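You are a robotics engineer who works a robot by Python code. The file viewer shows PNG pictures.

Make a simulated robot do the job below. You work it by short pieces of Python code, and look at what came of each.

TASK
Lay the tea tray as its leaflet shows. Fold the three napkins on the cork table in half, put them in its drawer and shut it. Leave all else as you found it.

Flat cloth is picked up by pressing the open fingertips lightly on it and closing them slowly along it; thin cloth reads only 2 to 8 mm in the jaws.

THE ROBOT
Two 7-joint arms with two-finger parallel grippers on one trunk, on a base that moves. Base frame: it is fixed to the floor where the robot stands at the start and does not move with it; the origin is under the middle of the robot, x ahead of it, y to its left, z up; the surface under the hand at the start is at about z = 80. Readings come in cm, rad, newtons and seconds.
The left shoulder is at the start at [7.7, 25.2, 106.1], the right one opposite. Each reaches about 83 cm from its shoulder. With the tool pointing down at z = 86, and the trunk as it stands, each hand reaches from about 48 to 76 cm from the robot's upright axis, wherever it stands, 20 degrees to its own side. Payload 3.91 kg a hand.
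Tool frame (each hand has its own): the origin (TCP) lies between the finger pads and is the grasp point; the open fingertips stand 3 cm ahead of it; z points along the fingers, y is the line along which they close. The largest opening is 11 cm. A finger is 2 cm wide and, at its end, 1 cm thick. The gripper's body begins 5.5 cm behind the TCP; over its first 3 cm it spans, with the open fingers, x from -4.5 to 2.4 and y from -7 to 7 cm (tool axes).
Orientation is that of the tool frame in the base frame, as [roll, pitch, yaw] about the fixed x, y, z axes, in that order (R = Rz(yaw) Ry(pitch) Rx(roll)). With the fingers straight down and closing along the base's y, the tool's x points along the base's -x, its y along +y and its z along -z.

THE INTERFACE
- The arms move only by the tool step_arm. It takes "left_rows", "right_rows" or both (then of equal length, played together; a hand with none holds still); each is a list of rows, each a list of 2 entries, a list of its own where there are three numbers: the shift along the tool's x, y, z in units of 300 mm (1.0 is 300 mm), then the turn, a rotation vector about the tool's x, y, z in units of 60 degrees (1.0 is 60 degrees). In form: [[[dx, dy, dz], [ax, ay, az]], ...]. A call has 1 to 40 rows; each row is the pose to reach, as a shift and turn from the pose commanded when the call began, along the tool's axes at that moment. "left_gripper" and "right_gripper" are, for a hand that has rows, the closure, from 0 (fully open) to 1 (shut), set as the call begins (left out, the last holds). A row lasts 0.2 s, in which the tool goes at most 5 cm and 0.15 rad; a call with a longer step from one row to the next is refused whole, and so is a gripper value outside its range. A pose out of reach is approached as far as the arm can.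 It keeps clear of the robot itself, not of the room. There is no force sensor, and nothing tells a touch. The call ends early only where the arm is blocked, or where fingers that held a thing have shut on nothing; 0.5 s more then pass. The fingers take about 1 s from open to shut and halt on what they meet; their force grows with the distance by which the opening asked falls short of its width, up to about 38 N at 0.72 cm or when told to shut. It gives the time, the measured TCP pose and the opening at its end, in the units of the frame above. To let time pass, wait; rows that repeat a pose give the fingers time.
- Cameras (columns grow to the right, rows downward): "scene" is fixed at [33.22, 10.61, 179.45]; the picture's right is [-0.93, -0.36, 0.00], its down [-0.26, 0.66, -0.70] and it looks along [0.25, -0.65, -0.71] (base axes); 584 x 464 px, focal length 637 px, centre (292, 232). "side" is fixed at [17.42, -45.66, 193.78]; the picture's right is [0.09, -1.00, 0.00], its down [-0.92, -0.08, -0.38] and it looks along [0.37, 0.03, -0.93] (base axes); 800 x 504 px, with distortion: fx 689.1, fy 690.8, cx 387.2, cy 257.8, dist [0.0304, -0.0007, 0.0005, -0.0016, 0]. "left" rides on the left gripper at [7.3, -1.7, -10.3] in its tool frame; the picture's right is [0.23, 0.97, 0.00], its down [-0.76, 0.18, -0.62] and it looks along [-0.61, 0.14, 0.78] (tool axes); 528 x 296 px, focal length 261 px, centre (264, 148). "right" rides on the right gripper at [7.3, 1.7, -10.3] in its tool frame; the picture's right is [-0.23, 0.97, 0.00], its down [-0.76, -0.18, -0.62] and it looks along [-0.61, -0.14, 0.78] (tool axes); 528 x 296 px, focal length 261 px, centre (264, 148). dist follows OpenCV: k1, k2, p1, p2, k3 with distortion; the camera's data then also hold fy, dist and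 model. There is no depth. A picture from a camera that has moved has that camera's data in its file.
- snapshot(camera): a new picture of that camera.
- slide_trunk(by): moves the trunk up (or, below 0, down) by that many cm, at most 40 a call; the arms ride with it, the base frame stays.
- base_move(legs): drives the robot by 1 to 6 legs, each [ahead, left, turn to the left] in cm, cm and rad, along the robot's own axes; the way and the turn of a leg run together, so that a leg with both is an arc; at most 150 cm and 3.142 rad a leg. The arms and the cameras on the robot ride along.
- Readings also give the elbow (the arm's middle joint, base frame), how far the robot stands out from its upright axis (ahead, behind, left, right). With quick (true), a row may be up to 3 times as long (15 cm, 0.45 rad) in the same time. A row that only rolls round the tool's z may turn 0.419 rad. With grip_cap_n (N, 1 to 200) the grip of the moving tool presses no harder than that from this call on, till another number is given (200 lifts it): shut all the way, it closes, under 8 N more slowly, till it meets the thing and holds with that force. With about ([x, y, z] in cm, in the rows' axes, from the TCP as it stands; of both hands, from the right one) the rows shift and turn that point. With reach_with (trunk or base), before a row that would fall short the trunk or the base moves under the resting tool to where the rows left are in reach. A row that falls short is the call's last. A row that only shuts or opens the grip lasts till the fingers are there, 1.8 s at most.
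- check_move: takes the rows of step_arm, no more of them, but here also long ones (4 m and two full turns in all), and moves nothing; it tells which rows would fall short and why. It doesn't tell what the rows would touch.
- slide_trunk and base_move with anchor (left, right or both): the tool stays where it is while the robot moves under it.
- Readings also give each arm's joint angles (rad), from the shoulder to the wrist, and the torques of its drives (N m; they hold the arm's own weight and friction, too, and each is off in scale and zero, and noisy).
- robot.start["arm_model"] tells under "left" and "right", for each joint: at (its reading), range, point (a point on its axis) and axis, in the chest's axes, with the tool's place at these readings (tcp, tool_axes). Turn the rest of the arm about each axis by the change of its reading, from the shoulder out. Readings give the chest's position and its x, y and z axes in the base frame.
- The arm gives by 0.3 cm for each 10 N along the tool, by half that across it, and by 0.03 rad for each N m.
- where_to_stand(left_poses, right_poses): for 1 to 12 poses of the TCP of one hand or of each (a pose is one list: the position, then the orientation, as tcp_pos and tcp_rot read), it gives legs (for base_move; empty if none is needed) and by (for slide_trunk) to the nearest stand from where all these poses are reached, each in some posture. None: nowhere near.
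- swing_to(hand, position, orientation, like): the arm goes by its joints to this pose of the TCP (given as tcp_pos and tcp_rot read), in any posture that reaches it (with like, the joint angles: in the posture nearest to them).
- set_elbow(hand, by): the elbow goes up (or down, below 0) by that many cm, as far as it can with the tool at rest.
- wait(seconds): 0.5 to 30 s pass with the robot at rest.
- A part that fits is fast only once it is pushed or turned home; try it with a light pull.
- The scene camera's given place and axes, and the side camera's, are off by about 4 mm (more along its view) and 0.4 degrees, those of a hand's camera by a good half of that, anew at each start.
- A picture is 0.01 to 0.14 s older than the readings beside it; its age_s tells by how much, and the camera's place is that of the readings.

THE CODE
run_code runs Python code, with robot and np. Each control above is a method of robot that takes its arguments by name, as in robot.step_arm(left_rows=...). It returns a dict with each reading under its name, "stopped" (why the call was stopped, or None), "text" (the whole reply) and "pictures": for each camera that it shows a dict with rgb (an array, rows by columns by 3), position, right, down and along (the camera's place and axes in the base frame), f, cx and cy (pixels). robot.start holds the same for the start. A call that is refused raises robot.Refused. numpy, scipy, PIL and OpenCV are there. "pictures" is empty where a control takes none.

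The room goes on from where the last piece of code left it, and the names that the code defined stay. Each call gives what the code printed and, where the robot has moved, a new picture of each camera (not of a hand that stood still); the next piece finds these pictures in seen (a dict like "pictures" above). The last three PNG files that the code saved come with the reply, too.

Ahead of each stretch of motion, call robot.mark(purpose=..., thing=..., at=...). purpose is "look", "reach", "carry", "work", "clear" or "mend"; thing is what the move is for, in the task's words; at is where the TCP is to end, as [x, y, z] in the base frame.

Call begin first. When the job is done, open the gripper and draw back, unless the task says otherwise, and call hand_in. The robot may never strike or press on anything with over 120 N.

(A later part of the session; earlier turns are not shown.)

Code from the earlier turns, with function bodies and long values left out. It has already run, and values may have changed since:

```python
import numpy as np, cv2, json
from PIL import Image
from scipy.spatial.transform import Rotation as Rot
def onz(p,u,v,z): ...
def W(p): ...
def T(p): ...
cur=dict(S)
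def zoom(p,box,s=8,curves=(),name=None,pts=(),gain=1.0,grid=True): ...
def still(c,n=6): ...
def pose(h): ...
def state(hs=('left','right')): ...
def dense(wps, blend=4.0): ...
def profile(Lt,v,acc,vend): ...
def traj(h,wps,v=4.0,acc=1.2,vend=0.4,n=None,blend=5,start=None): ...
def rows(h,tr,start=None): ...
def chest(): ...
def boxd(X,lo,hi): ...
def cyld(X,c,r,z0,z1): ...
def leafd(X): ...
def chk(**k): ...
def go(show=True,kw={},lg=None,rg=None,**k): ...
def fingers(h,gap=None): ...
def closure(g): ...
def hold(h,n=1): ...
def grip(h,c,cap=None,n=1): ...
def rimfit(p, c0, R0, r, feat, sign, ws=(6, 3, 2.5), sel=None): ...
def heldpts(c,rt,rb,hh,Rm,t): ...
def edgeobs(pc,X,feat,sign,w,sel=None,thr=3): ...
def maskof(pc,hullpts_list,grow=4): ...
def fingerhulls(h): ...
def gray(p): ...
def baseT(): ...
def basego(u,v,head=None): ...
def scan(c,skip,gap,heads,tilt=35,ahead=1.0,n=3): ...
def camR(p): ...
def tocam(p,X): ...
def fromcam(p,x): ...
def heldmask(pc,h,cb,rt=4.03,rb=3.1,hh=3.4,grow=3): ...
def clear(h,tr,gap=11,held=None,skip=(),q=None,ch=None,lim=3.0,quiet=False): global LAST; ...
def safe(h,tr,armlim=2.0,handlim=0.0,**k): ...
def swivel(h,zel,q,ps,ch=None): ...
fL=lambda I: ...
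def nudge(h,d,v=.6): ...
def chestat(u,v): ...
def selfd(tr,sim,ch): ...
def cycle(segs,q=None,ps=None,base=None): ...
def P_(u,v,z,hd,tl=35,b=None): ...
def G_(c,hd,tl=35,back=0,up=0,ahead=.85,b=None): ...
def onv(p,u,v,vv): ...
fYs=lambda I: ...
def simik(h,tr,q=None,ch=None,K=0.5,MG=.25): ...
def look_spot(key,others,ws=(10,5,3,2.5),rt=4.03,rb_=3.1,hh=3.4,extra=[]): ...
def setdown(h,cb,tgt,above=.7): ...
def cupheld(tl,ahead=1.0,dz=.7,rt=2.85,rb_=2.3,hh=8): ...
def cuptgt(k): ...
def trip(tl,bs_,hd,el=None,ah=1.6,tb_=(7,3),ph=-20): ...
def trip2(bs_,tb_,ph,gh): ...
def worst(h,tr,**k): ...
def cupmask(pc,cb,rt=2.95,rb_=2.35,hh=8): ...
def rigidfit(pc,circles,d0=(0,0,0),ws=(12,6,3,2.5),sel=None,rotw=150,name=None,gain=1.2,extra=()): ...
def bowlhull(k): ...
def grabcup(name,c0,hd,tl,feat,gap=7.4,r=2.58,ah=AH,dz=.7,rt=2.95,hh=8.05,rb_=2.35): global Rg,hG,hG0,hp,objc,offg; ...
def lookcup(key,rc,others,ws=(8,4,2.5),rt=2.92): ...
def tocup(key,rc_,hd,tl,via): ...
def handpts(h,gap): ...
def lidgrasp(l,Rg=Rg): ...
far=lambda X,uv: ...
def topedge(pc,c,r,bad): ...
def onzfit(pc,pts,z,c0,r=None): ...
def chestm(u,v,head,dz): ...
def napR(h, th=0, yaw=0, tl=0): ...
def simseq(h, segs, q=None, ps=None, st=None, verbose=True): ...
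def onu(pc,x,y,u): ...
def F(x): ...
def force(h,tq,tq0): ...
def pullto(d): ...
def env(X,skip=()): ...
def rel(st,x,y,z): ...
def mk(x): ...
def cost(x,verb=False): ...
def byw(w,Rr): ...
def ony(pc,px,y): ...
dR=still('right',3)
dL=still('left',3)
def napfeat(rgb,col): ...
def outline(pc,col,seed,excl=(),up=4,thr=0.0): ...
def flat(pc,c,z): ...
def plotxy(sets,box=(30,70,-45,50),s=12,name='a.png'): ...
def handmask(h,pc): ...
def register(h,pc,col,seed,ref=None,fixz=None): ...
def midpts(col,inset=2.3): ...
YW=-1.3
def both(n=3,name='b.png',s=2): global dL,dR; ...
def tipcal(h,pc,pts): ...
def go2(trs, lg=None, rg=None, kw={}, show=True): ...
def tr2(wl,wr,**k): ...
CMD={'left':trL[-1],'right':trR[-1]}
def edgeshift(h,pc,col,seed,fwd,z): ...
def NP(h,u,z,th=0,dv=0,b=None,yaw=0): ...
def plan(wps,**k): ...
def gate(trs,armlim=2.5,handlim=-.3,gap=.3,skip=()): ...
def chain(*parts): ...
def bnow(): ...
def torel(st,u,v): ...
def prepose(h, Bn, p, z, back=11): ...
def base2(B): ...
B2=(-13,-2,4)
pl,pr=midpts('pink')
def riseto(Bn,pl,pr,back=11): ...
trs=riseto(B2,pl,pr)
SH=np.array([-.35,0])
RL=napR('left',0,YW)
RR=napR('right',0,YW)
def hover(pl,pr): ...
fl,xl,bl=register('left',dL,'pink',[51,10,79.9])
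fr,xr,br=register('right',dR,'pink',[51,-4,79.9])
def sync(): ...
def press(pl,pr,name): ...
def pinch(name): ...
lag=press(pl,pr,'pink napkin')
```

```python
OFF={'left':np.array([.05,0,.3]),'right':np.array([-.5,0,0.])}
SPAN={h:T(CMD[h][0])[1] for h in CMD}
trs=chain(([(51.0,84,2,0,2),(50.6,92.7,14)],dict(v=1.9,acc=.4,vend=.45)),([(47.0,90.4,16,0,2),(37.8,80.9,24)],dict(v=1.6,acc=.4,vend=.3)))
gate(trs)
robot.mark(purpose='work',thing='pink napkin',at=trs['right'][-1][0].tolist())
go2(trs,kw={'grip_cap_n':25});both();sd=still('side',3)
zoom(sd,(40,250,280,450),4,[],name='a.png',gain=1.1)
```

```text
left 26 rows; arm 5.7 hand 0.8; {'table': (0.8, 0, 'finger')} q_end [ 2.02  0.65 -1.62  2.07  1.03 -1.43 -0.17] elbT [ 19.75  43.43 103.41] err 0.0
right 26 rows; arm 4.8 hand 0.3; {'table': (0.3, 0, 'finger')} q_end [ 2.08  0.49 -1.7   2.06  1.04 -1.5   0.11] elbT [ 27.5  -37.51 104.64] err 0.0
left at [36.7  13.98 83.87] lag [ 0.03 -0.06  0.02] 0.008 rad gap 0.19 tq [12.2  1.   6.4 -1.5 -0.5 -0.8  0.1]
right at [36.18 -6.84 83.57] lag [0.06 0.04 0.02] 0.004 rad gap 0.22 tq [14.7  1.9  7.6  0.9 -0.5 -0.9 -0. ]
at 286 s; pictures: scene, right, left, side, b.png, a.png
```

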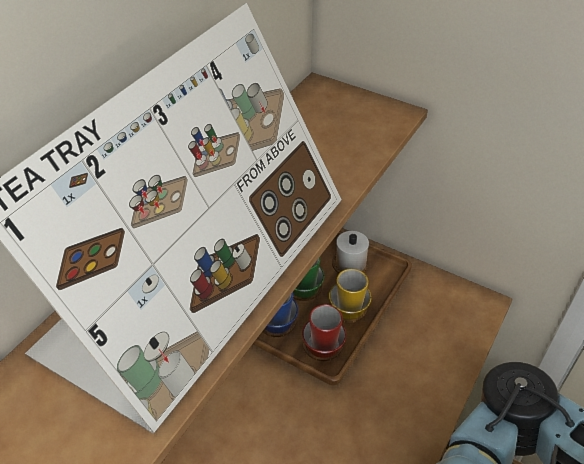

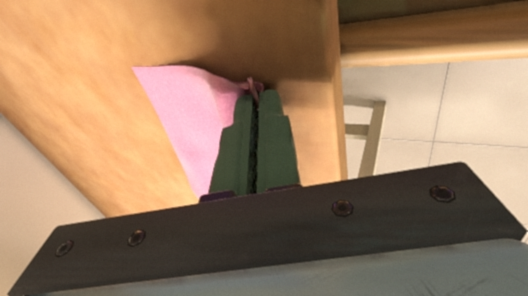

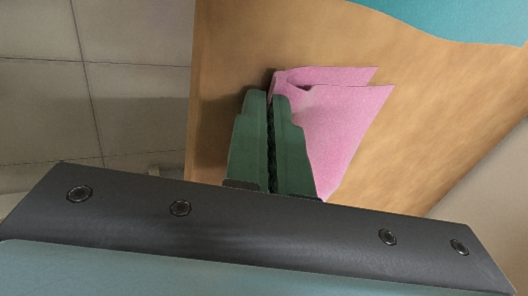

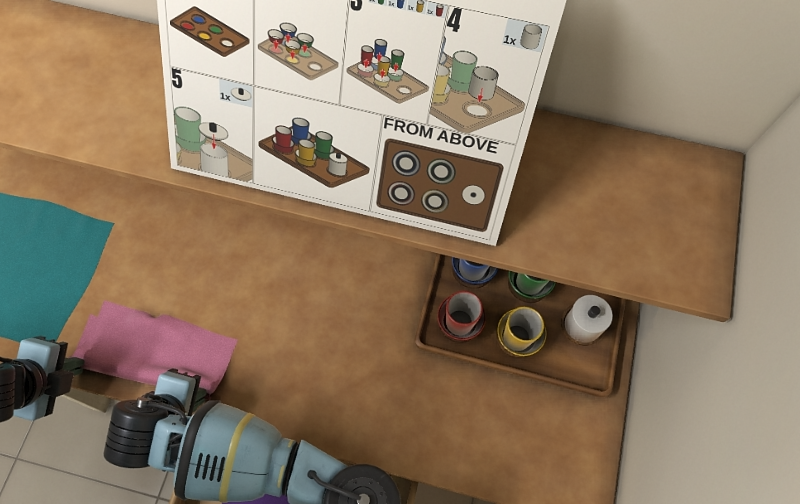

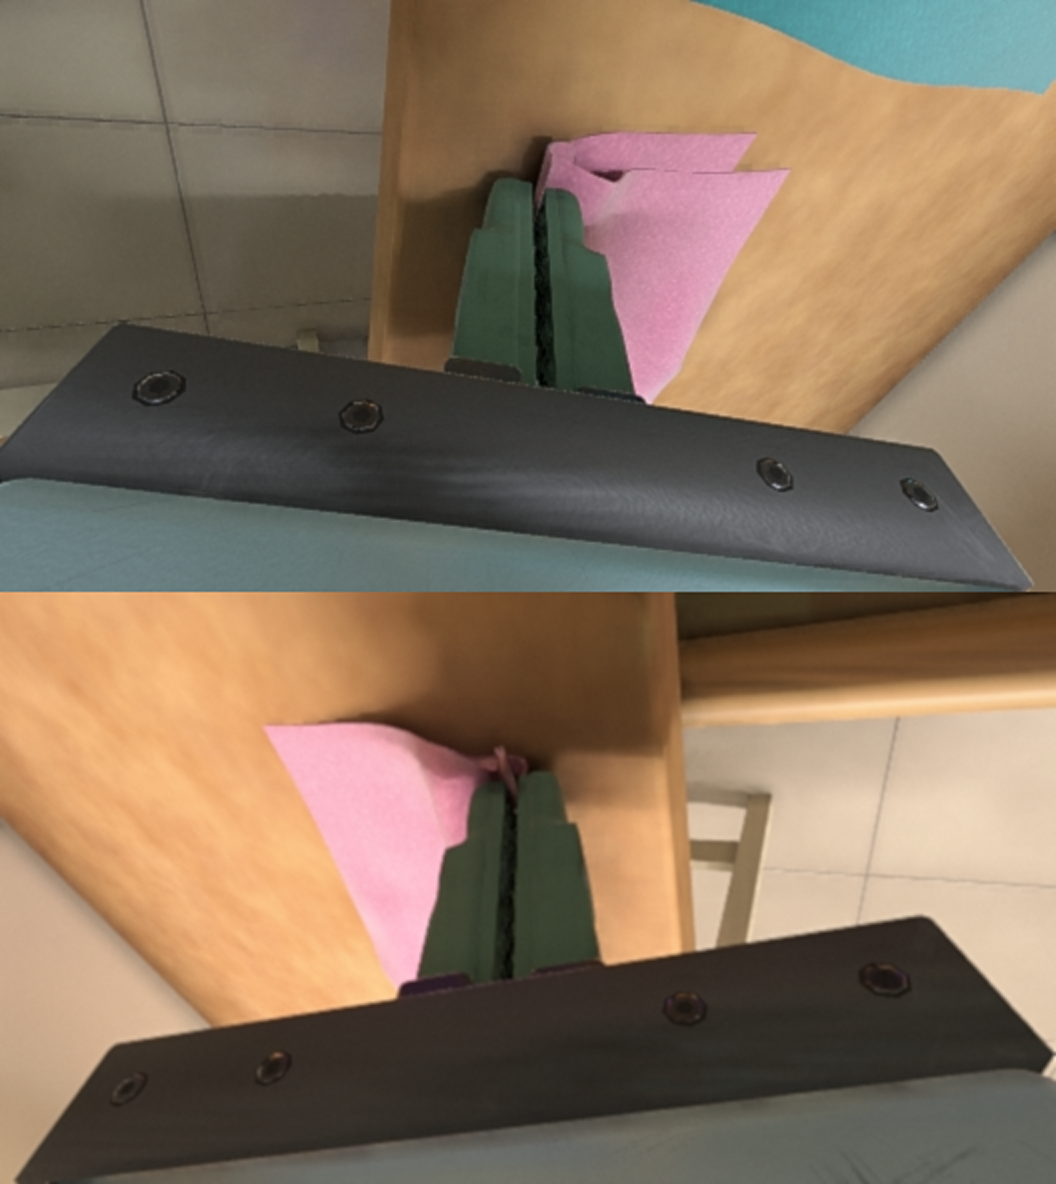

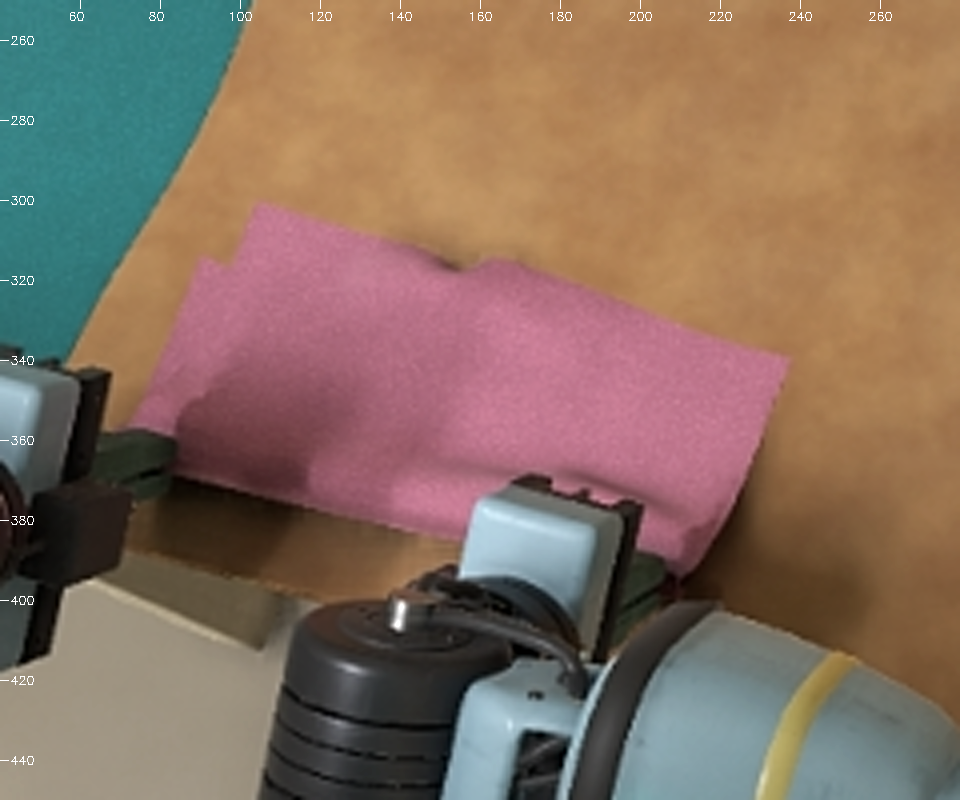

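```python
for nm,pc,px,z in[('low L side',sd,(90,314),79.9),('top L side',sd,(103.5,300.5),80.1),('top R side',sd,(237,339),80.1),('low L hand',dL,(378,66.5),80.06),('top L hand',dL,(395,85),80.3),('top R hand',dR,(132,67),80)]:
    print(nm,T(onz(pc,*px,z)))
Image.fromarray(np.vstack([zoom(dL,(230,45,410,145),7,[],gain=1.2),zoom(dR,(115,45,295,145),7,[],gain=.95)])).save('a.png')
sd=still('side',12);g=sd['rgb'].astype(float);z=zoom(dict(sd,rgb=np.clip((g-g[330:350,130:200].mean((0,1)))*4+128,0,255).astype(np.uint8)),(60,285,250,405),6,[],name='c.png')
```

```text
low L side [46.63 16.08 79.9 ]
top L side [49.41 14.74 80.1 ]
top R side [48.62 -9.72 80.1 ]
low L hand [46.68 16.38 80.06]
top L hand [49.18 15.13 80.3 ]
top R hand [47.72 -9.28 80.  ]
at 286 s; pictures: a.png, c.png
```

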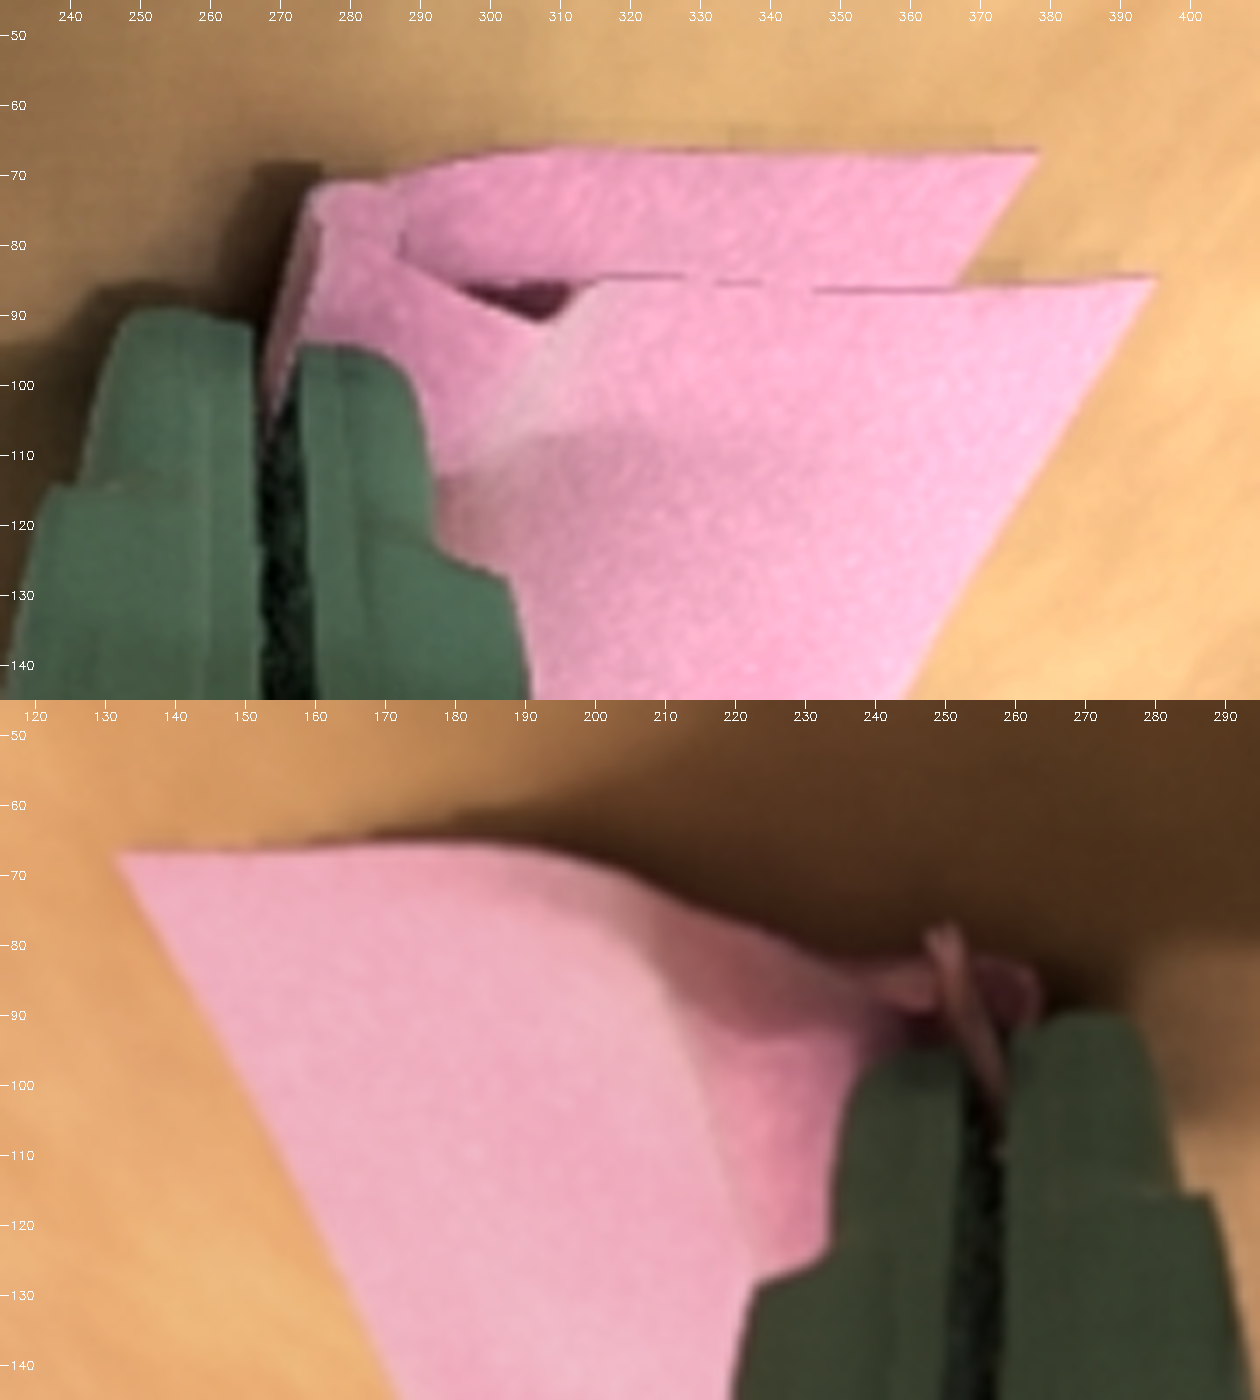

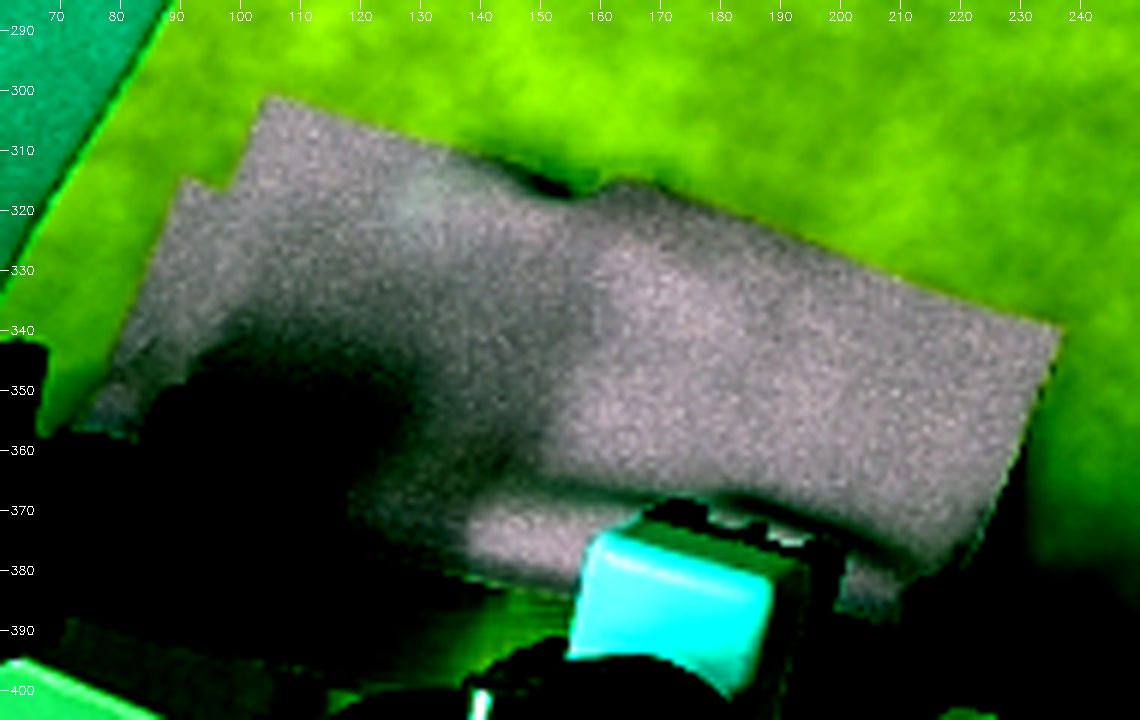

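```python
trs=plan([(35.4,81.2,26)],v=1.0,acc=.4,vend=.3);gate(trs)
robot.mark(purpose='work',thing='pink napkin',at=trs['right'][-1][0].tolist())
go2(trs);both();sd=still('side',6)
zoom(sd,(50,280,260,420),5,[],name='a.png',gain=1.1)
Image.fromarray(np.vstack([zoom(dL,(230,45,410,145),7,[],gain=1.2),zoom(dR,(115,45,295,145),7,[],gain=.95)])).save('c.png')
```

```text
left 4 rows; arm 9.9 hand 1.0; {'table': (1.0, 0, 'finger')} q_end [ 1.94  0.68 -1.54  2.19  0.95 -1.53 -0.12] elbT [ 18.98  44.14 101.25] err 0.0
right 4 rows; arm 9.7 hand 0.7; {'table': (0.7, 0, 'finger')} q_end [ 2.01  0.5  -1.64  2.16  0.97 -1.6   0.17] elbT [ 27.38 -37.63 102.65] err 0.0
left at [34.22 13.94 84.09] lag [ 0.04 -0.1  -0.02] 0.008 rad gap 0.19 tq [11.6  2.   5.9 -1.5 -0.4 -0.6  0.1]
right at [33.65 -6.89 83.8 ] lag [ 0.02 -0.01 -0.01] 0.003 rad gap 0.22 tq [14.4  0.6  7.3  0.9 -0.5 -1.   0. ]
at 288 s; pictures: scene, right, left, side, b.png, a.png, c.png
```

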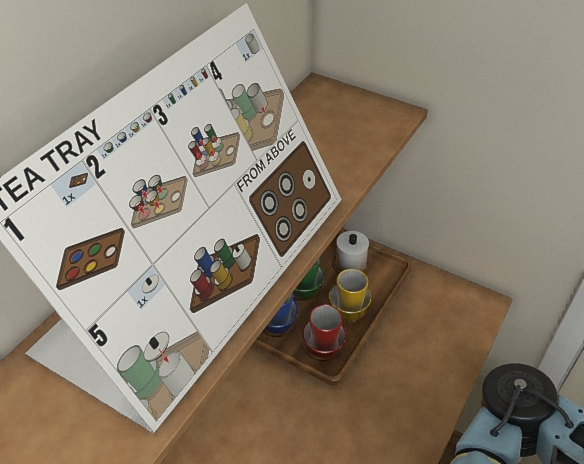

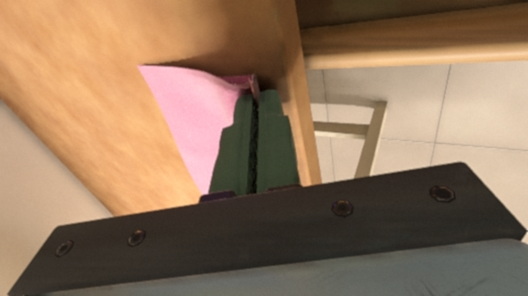

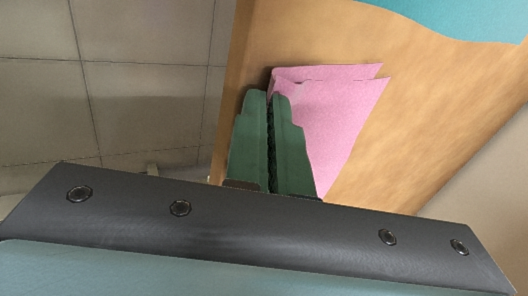

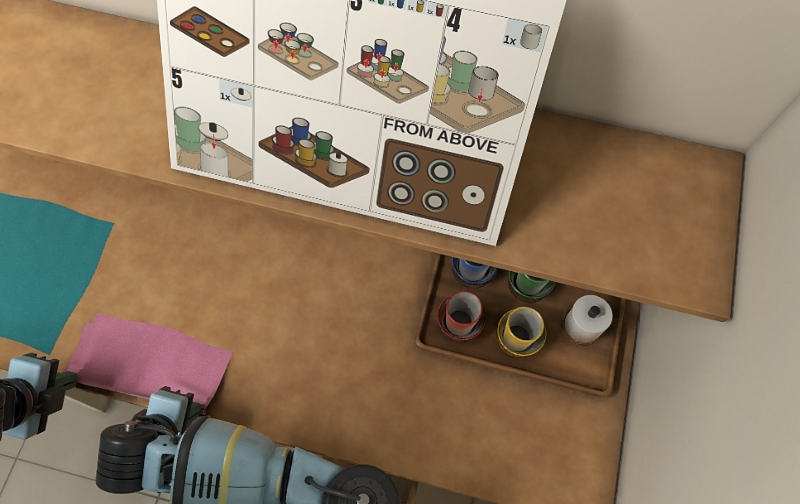

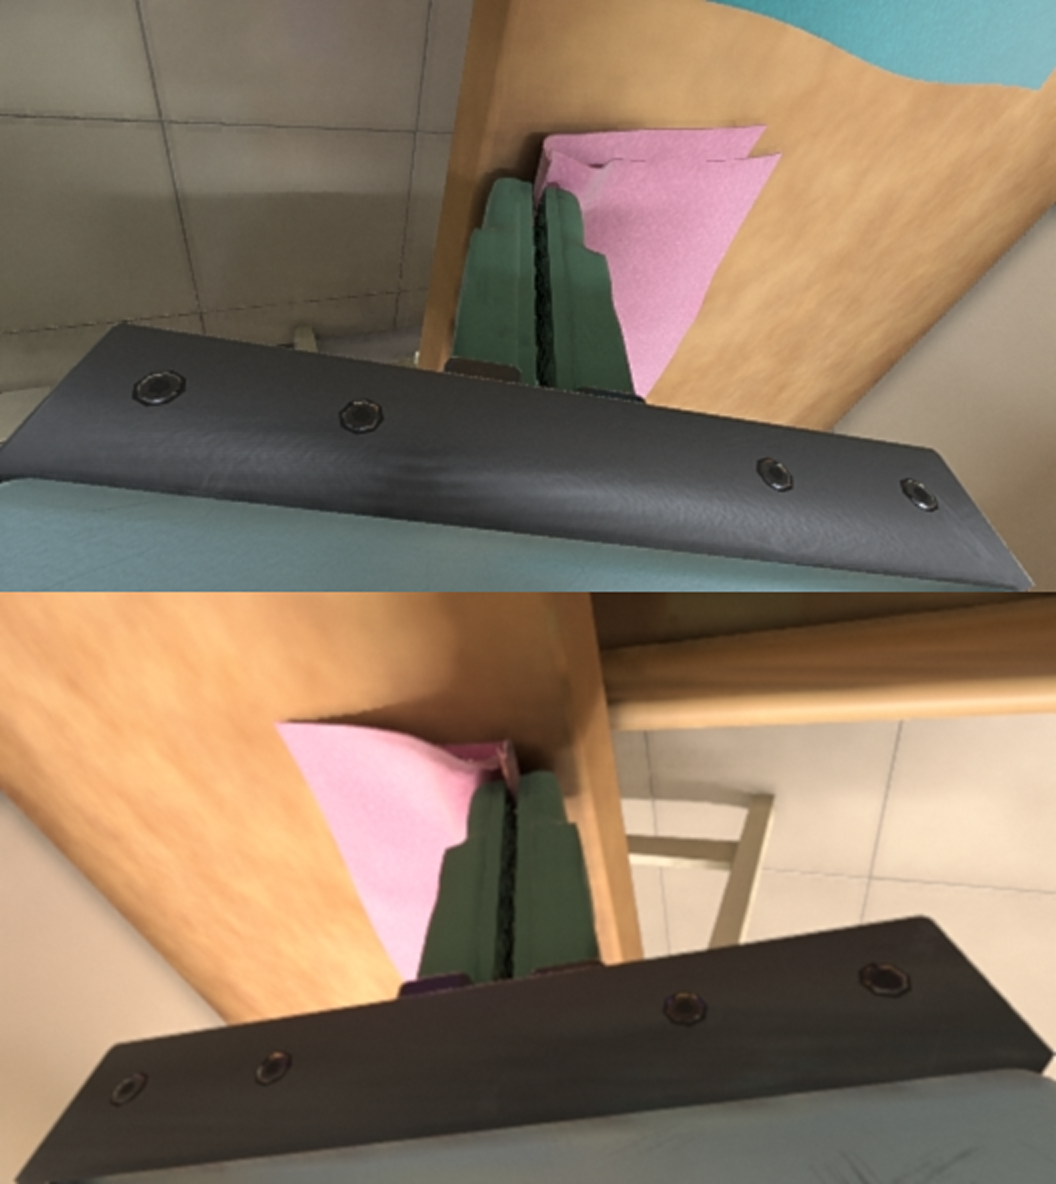

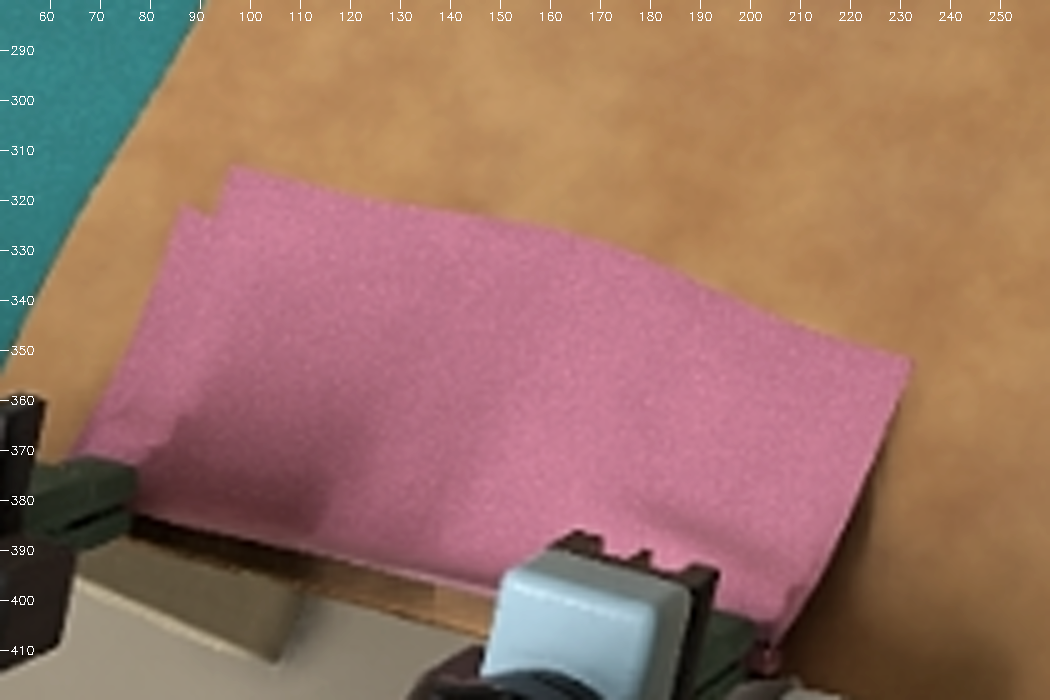

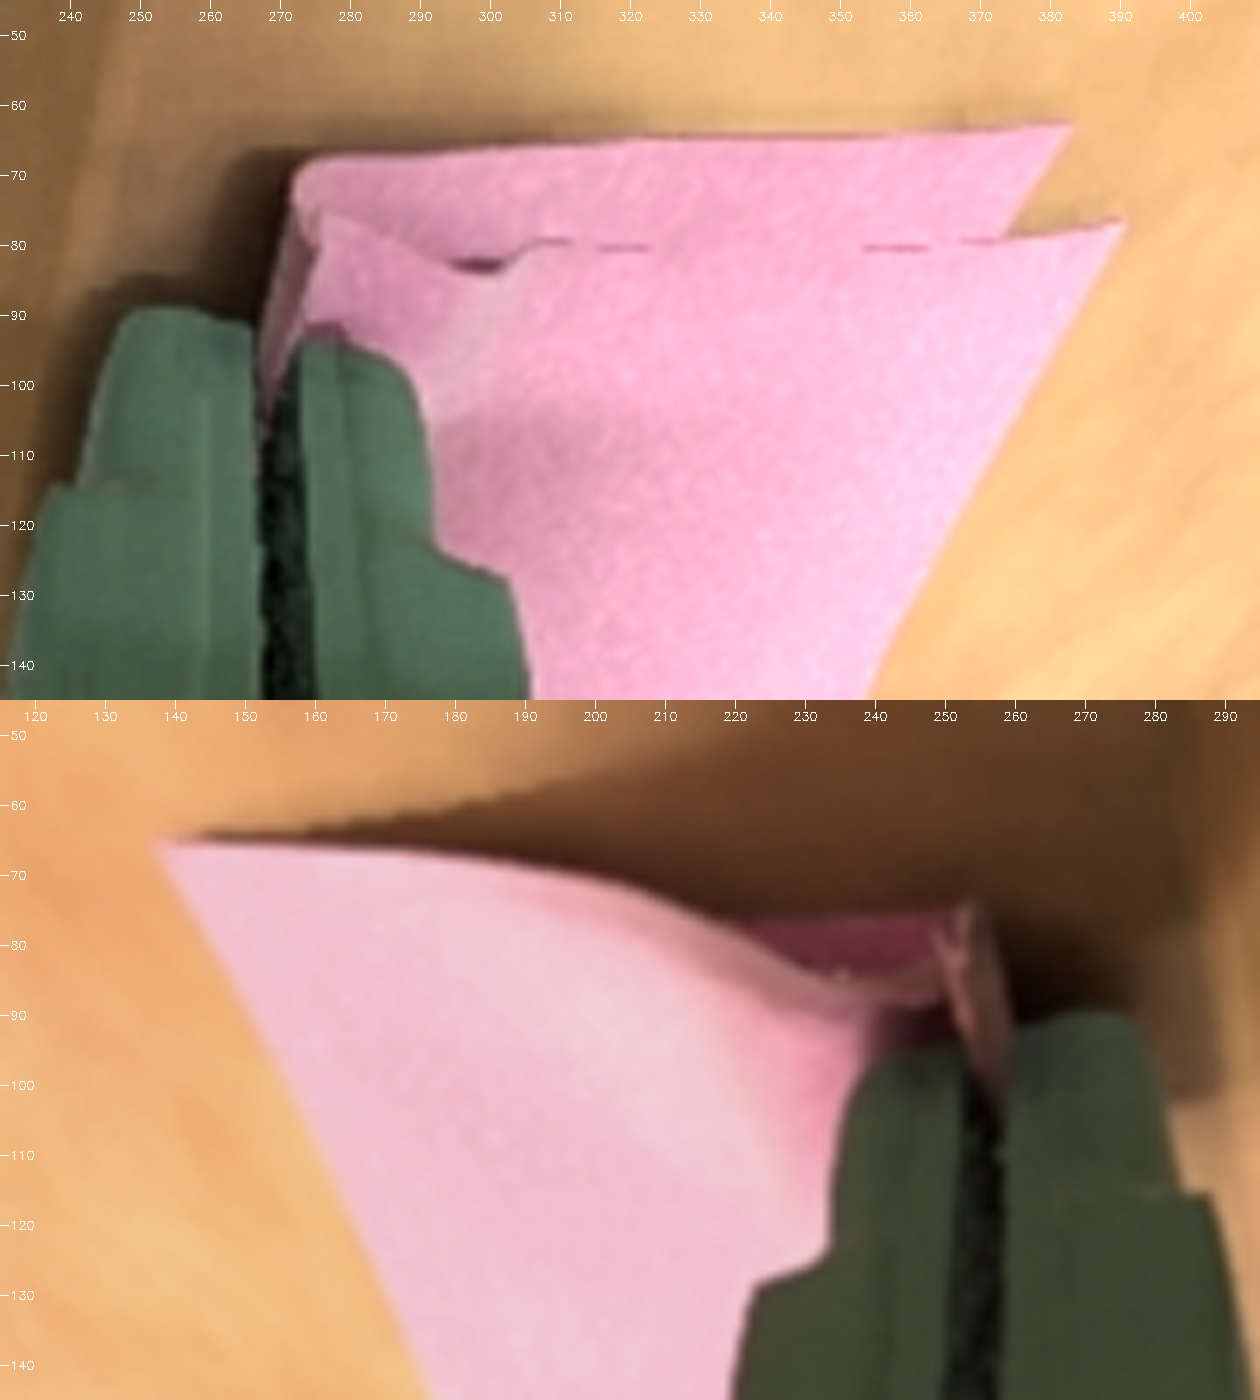

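```python
print(T(onz(sd,86.5,321,79.9)),T(onz(sd,96,313,80.1)),T(onz(sd,232.5,352,80.1)))
def carryback(ps,Bn):
    b=bnow();D=Rot.from_euler('z',b[2]-Bn[2],degrees=True).as_matrix()
    return (D@(ps[0]-W([Bn[0],Bn[1],0]))+W([b[0],b[1],0]),D@ps[1])
VD=-25.7
B1=(-15.5,-12.5,-10)
def liftfor(Bn,ztop=94.2):
    dv=VD-(SPAN['left']+SPAN['right'])/2;w={}
    for h in CMD:
        p0,R0=CMD[h];e=carryback(NP(h,32.0,ztop,8,dv),Bn);print(h,'end',T(e[0]))
        w[h]=[(p0+W([1,0,0])+[0,0,8.5],napR(h,18),4),e]
    return tr2(w['left'],w['right'],v=2.2,acc=.5,vend=.35)
trs=liftfor(B1);gate(trs)
d=[np.linalg.norm((a[0]+2.9*a[1][:,2])-(b[0]+2.9*b[1][:,2])) for a,b in zip(trs['left'],trs['right'])];print(np.round(d,2))
```

```text
[45.33 16.14 79.9 ] [47.01 15.07 80.1 ] [46.3  -9.73 80.1 ]
left end [33.15  6.8  97.37]
right end [ 37.62 -13.65  97.07]
left 12 rows; arm 11.2 hand 1.9; {'table': (1.9, 0, 'finger')} q_end [ 2.41  0.4  -1.6   1.87  1.7  -1.59  0.08] elbT [ 22.79  36.02 115.28] err 0.0
right 12 rows; arm 11.1 hand 1.7; {'table': (1.7, 0, 'finger')} q_end [ 2.36  0.68 -1.56  1.92  1.67 -1.58 -0.51] elbT [ 24.4  -43.09 112.79] err 0.0
[20.93 20.93 20.93 20.92 20.87 20.79 20.76 20.77 20.81 20.86 20.9  20.93]
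at 288 s; pictures: scene, side
```

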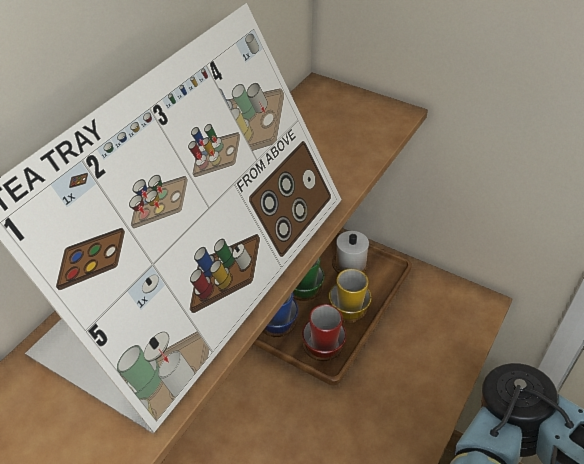

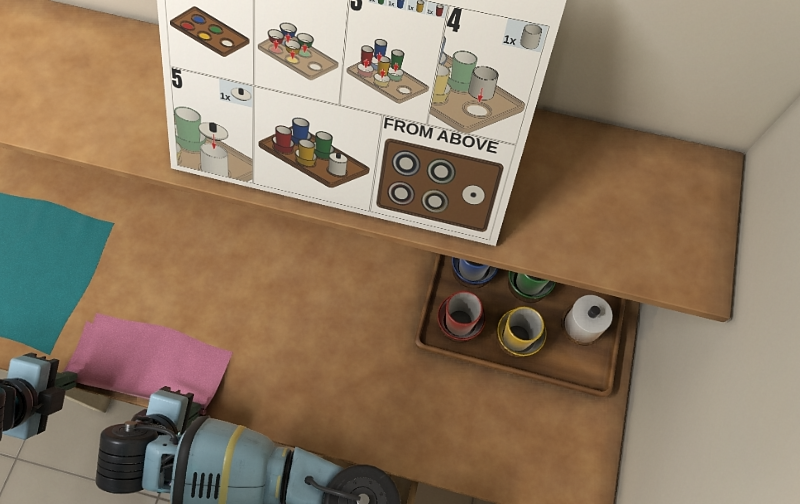

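```python
robot.mark(purpose='carry',thing='pink napkin',at=NP('right',18.3,71.6,8,VD-(SPAN['left']+SPAN['right'])/2)[0].tolist())
go2(trs)
assert min(cur['left_finger_gap'],cur['right_finger_gap'])>.1
base2(B1);sync();both();sd=still('side',3)
def tableedge(h,pc):
    pass
for h in CMD:
    t,Rm=pose(h);print(h,'tip',T(t+2.9*Rm[:,2]))
```

```text
left at [33.23  6.76 97.39] lag [ 0.08 -0.04  0.02] 0.010 rad gap 0.19 tq [13.2  0.9  6.6 -3.8  0.  -1.   0.2]
right at [ 37.6  -13.58  96.97] lag [-0.02  0.07 -0.1 ] 0.008 rad gap 0.22 tq [16.6  2.1  7.9 -1.4 -0.6 -1.   0. ]
left T [ 31.61 -15.34  97.42] tilt 7.9 yaw(y-axis) -90.0 gap 0.19 q [ 2.24  0.39 -1.4   1.87  1.59 -1.75  0.09] elbowT [ 29.51  15.23 110.39]
right T [ 30.97 -36.13  97.02] tilt 8.3 yaw(y-axis) 89.9 gap 0.22 q [ 2.16  0.66 -1.32  1.92  1.56 -1.74 -0.5 ] elbowT [ 12.07 -61.35 108.09]
baseT [-15.33 -12.38] headT -10.1 chestT [ -9.52 -13.45 107.6 ] bow 32.1 [-32.8, 18.6] [55.0, 31.0, 41.0, 50.0] t 292.4
None took 2.0
left cmd-meas [ 0.2   0.16 -0.05]
right cmd-meas [0.26 0.02 0.05]
left tip [ 32.01 -15.37  94.55]
right tip [ 31.38 -36.11  94.15]
at 293 s; pictures: scene, right, left, side, b.png
```

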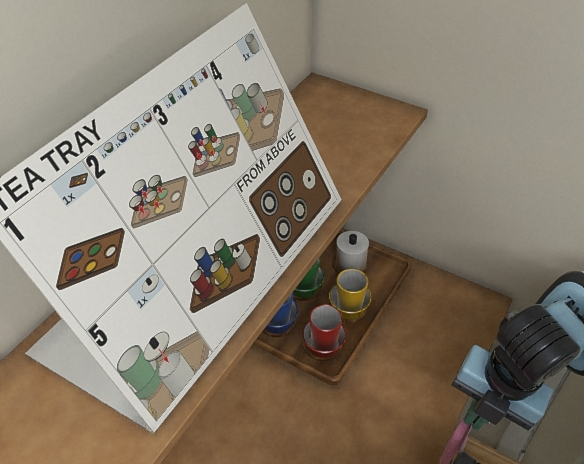

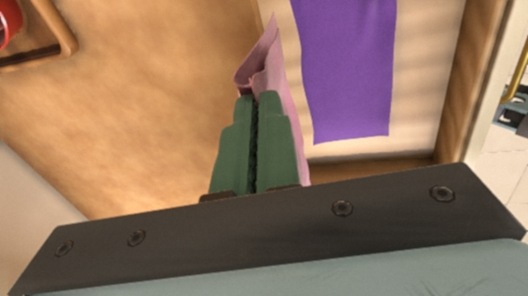

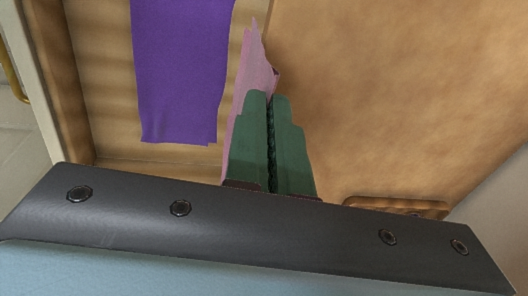

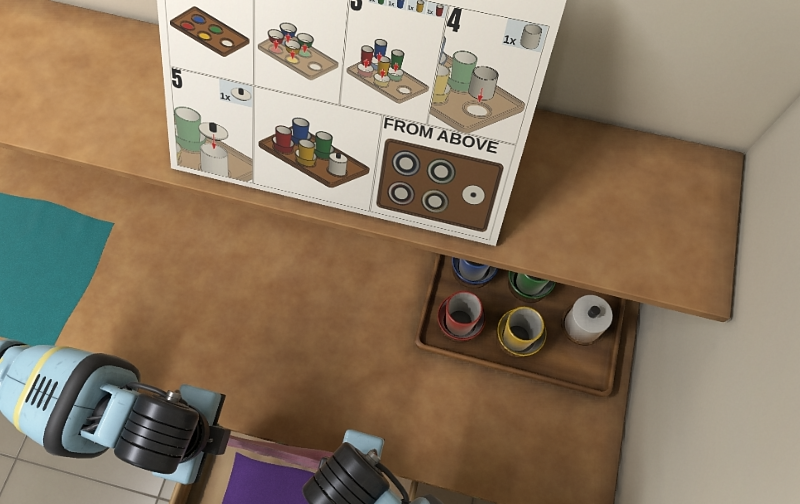

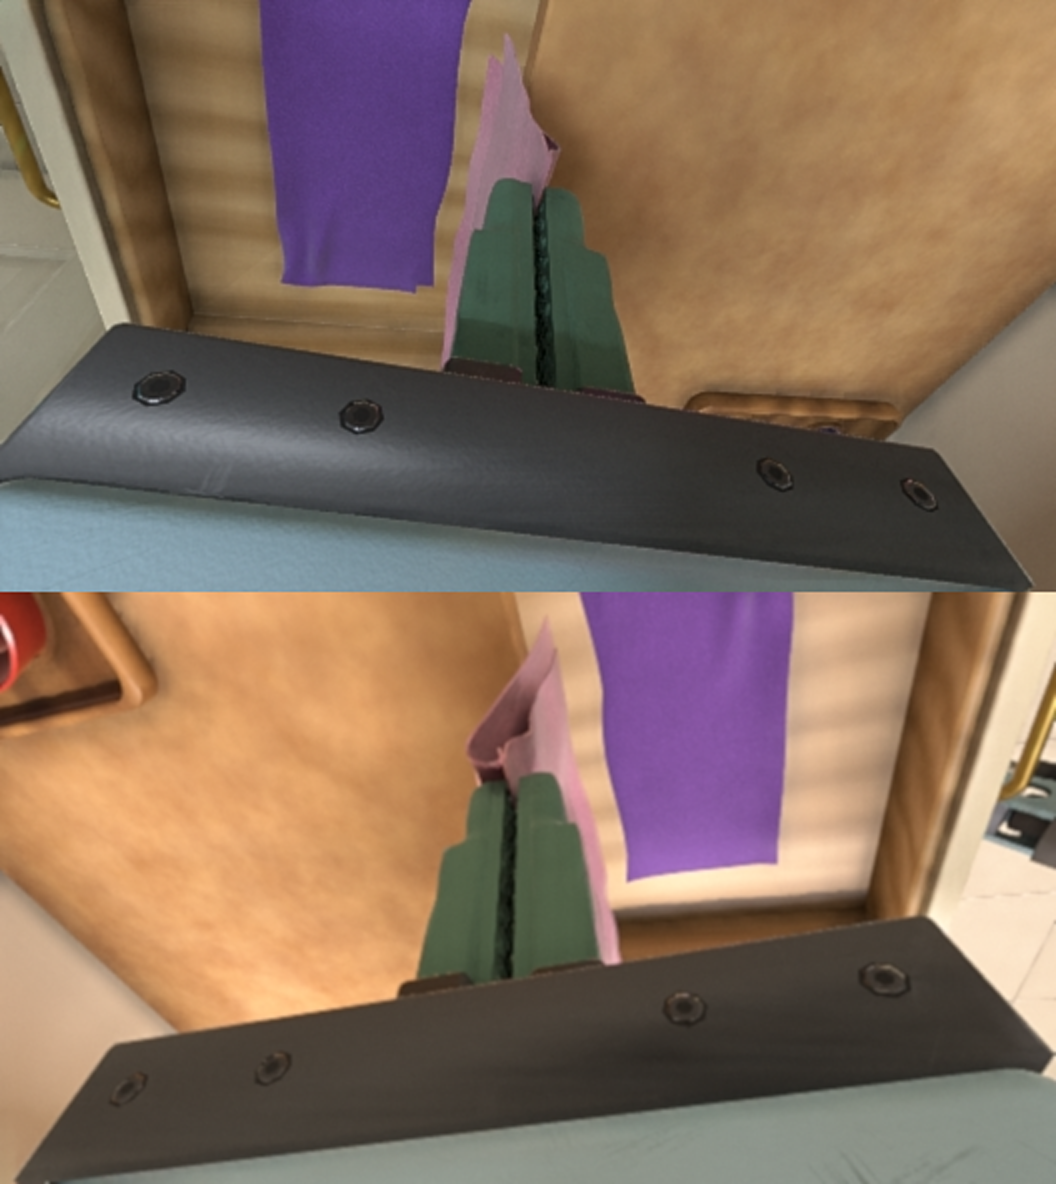

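```python
print('purple L cam',T(onz(dL,216.5,142.5,70.1)),T(onz(dL,141,141,70.1)),'R cam',T(onz(dR,314,144.5,69.8)),T(onz(dR,388.5,135.5,69.8)))
print('edge',T(onz(dL,272,5,80.05)),T(onz(dR,251,5,79.75)),'front panel inner top',T(onz(dL,42,100,77.1)),T(onz(dR,481,100,76.8)))
dv=VD-(SPAN['left']+SPAN['right'])/2
trs=chain(([(32.2,84,6,dv)],dict(v=2.0,acc=.5,vend=.8)),([(32.2,82.6,6,dv,.7),(29.8,80.1,8,dv,2),(20.3,72.1,10,dv,1.5),(18.6,71.7,10,dv)],dict(v=1.5,acc=.4,vend=.3)))
gate(trs,handlim=.6);w=worst('right',trs['right'],gap=.3)
assert w>2
go2(trs);both();sd=still('side',3)
Image.fromarray(np.vstack([zoom(dL,(230,35,470,145),5,[],gain=1.5),zoom(dR,(70,35,310,145),5,[],gain=1.1)])).save('a.png')
```

```text
purple L cam [ 31.94 -38.08  70.1 ] [ 19.24 -39.31  70.1 ] R cam [ 30.89 -12.95  69.8 ] [ 18.48 -13.49  69.8 ]
edge [ 34.23 -12.63  80.05] [ 34.03 -38.85  79.75] front panel inner top [ 10.52 -28.41  77.1 ] [ 10.47 -23.21  76.8 ]
left 24 rows; arm 5.0 hand 2.1; {'dfront': (2.2, 23, 'body'), 'dfloor': (2.1, 23, 'finger')} q_end [ 1.98  0.26 -1.9   2.2   1.09 -1.47  0.63] elbT [ 29.53  10.93 100.81] err 0.0
right 24 rows; arm 4.5 hand 1.8; {'dfront': (1.9, 23, 'body'), 'dfloor': (1.8, 23, 'finger')} q_end [ 1.87  0.85 -1.81  2.37  0.96 -1.37 -0.14] elbT [  6.45 -65.32  99.66] err 0.0
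    0.7 0.215 arm 4.5 [ 1.71  0.86 -1.64  2.37  0.94 -1.47 -0.21] [  4.97 -65.38  96.68]
    0.3 0.5 arm 4.5 [ 1.9   0.84 -1.84  2.37  0.97 -1.36 -0.13] [  6.75 -65.25 100.28]
    0.15 0.8 arm 4.5 [ 1.93  0.84 -1.87  2.37  0.97 -1.34 -0.12] [  6.97 -65.2  100.73]
left at [ 18.16 -15.48  74.89] lag [ 0.02 -0.24  0.03] 0.009 rad gap 0.19 tq [10.4 -0.2  6.   0.9  0.1 -0.5  0.1]
right at [ 17.68 -35.97  74.51] lag [ 0.09  0.18 -0.05] 0.012 rad gap 0.22 tq [11.   2.4  6.2  2.6 -0.3 -0.5  0. ]
at 298 s; pictures: scene, right, left, side, b.png, a.png
```

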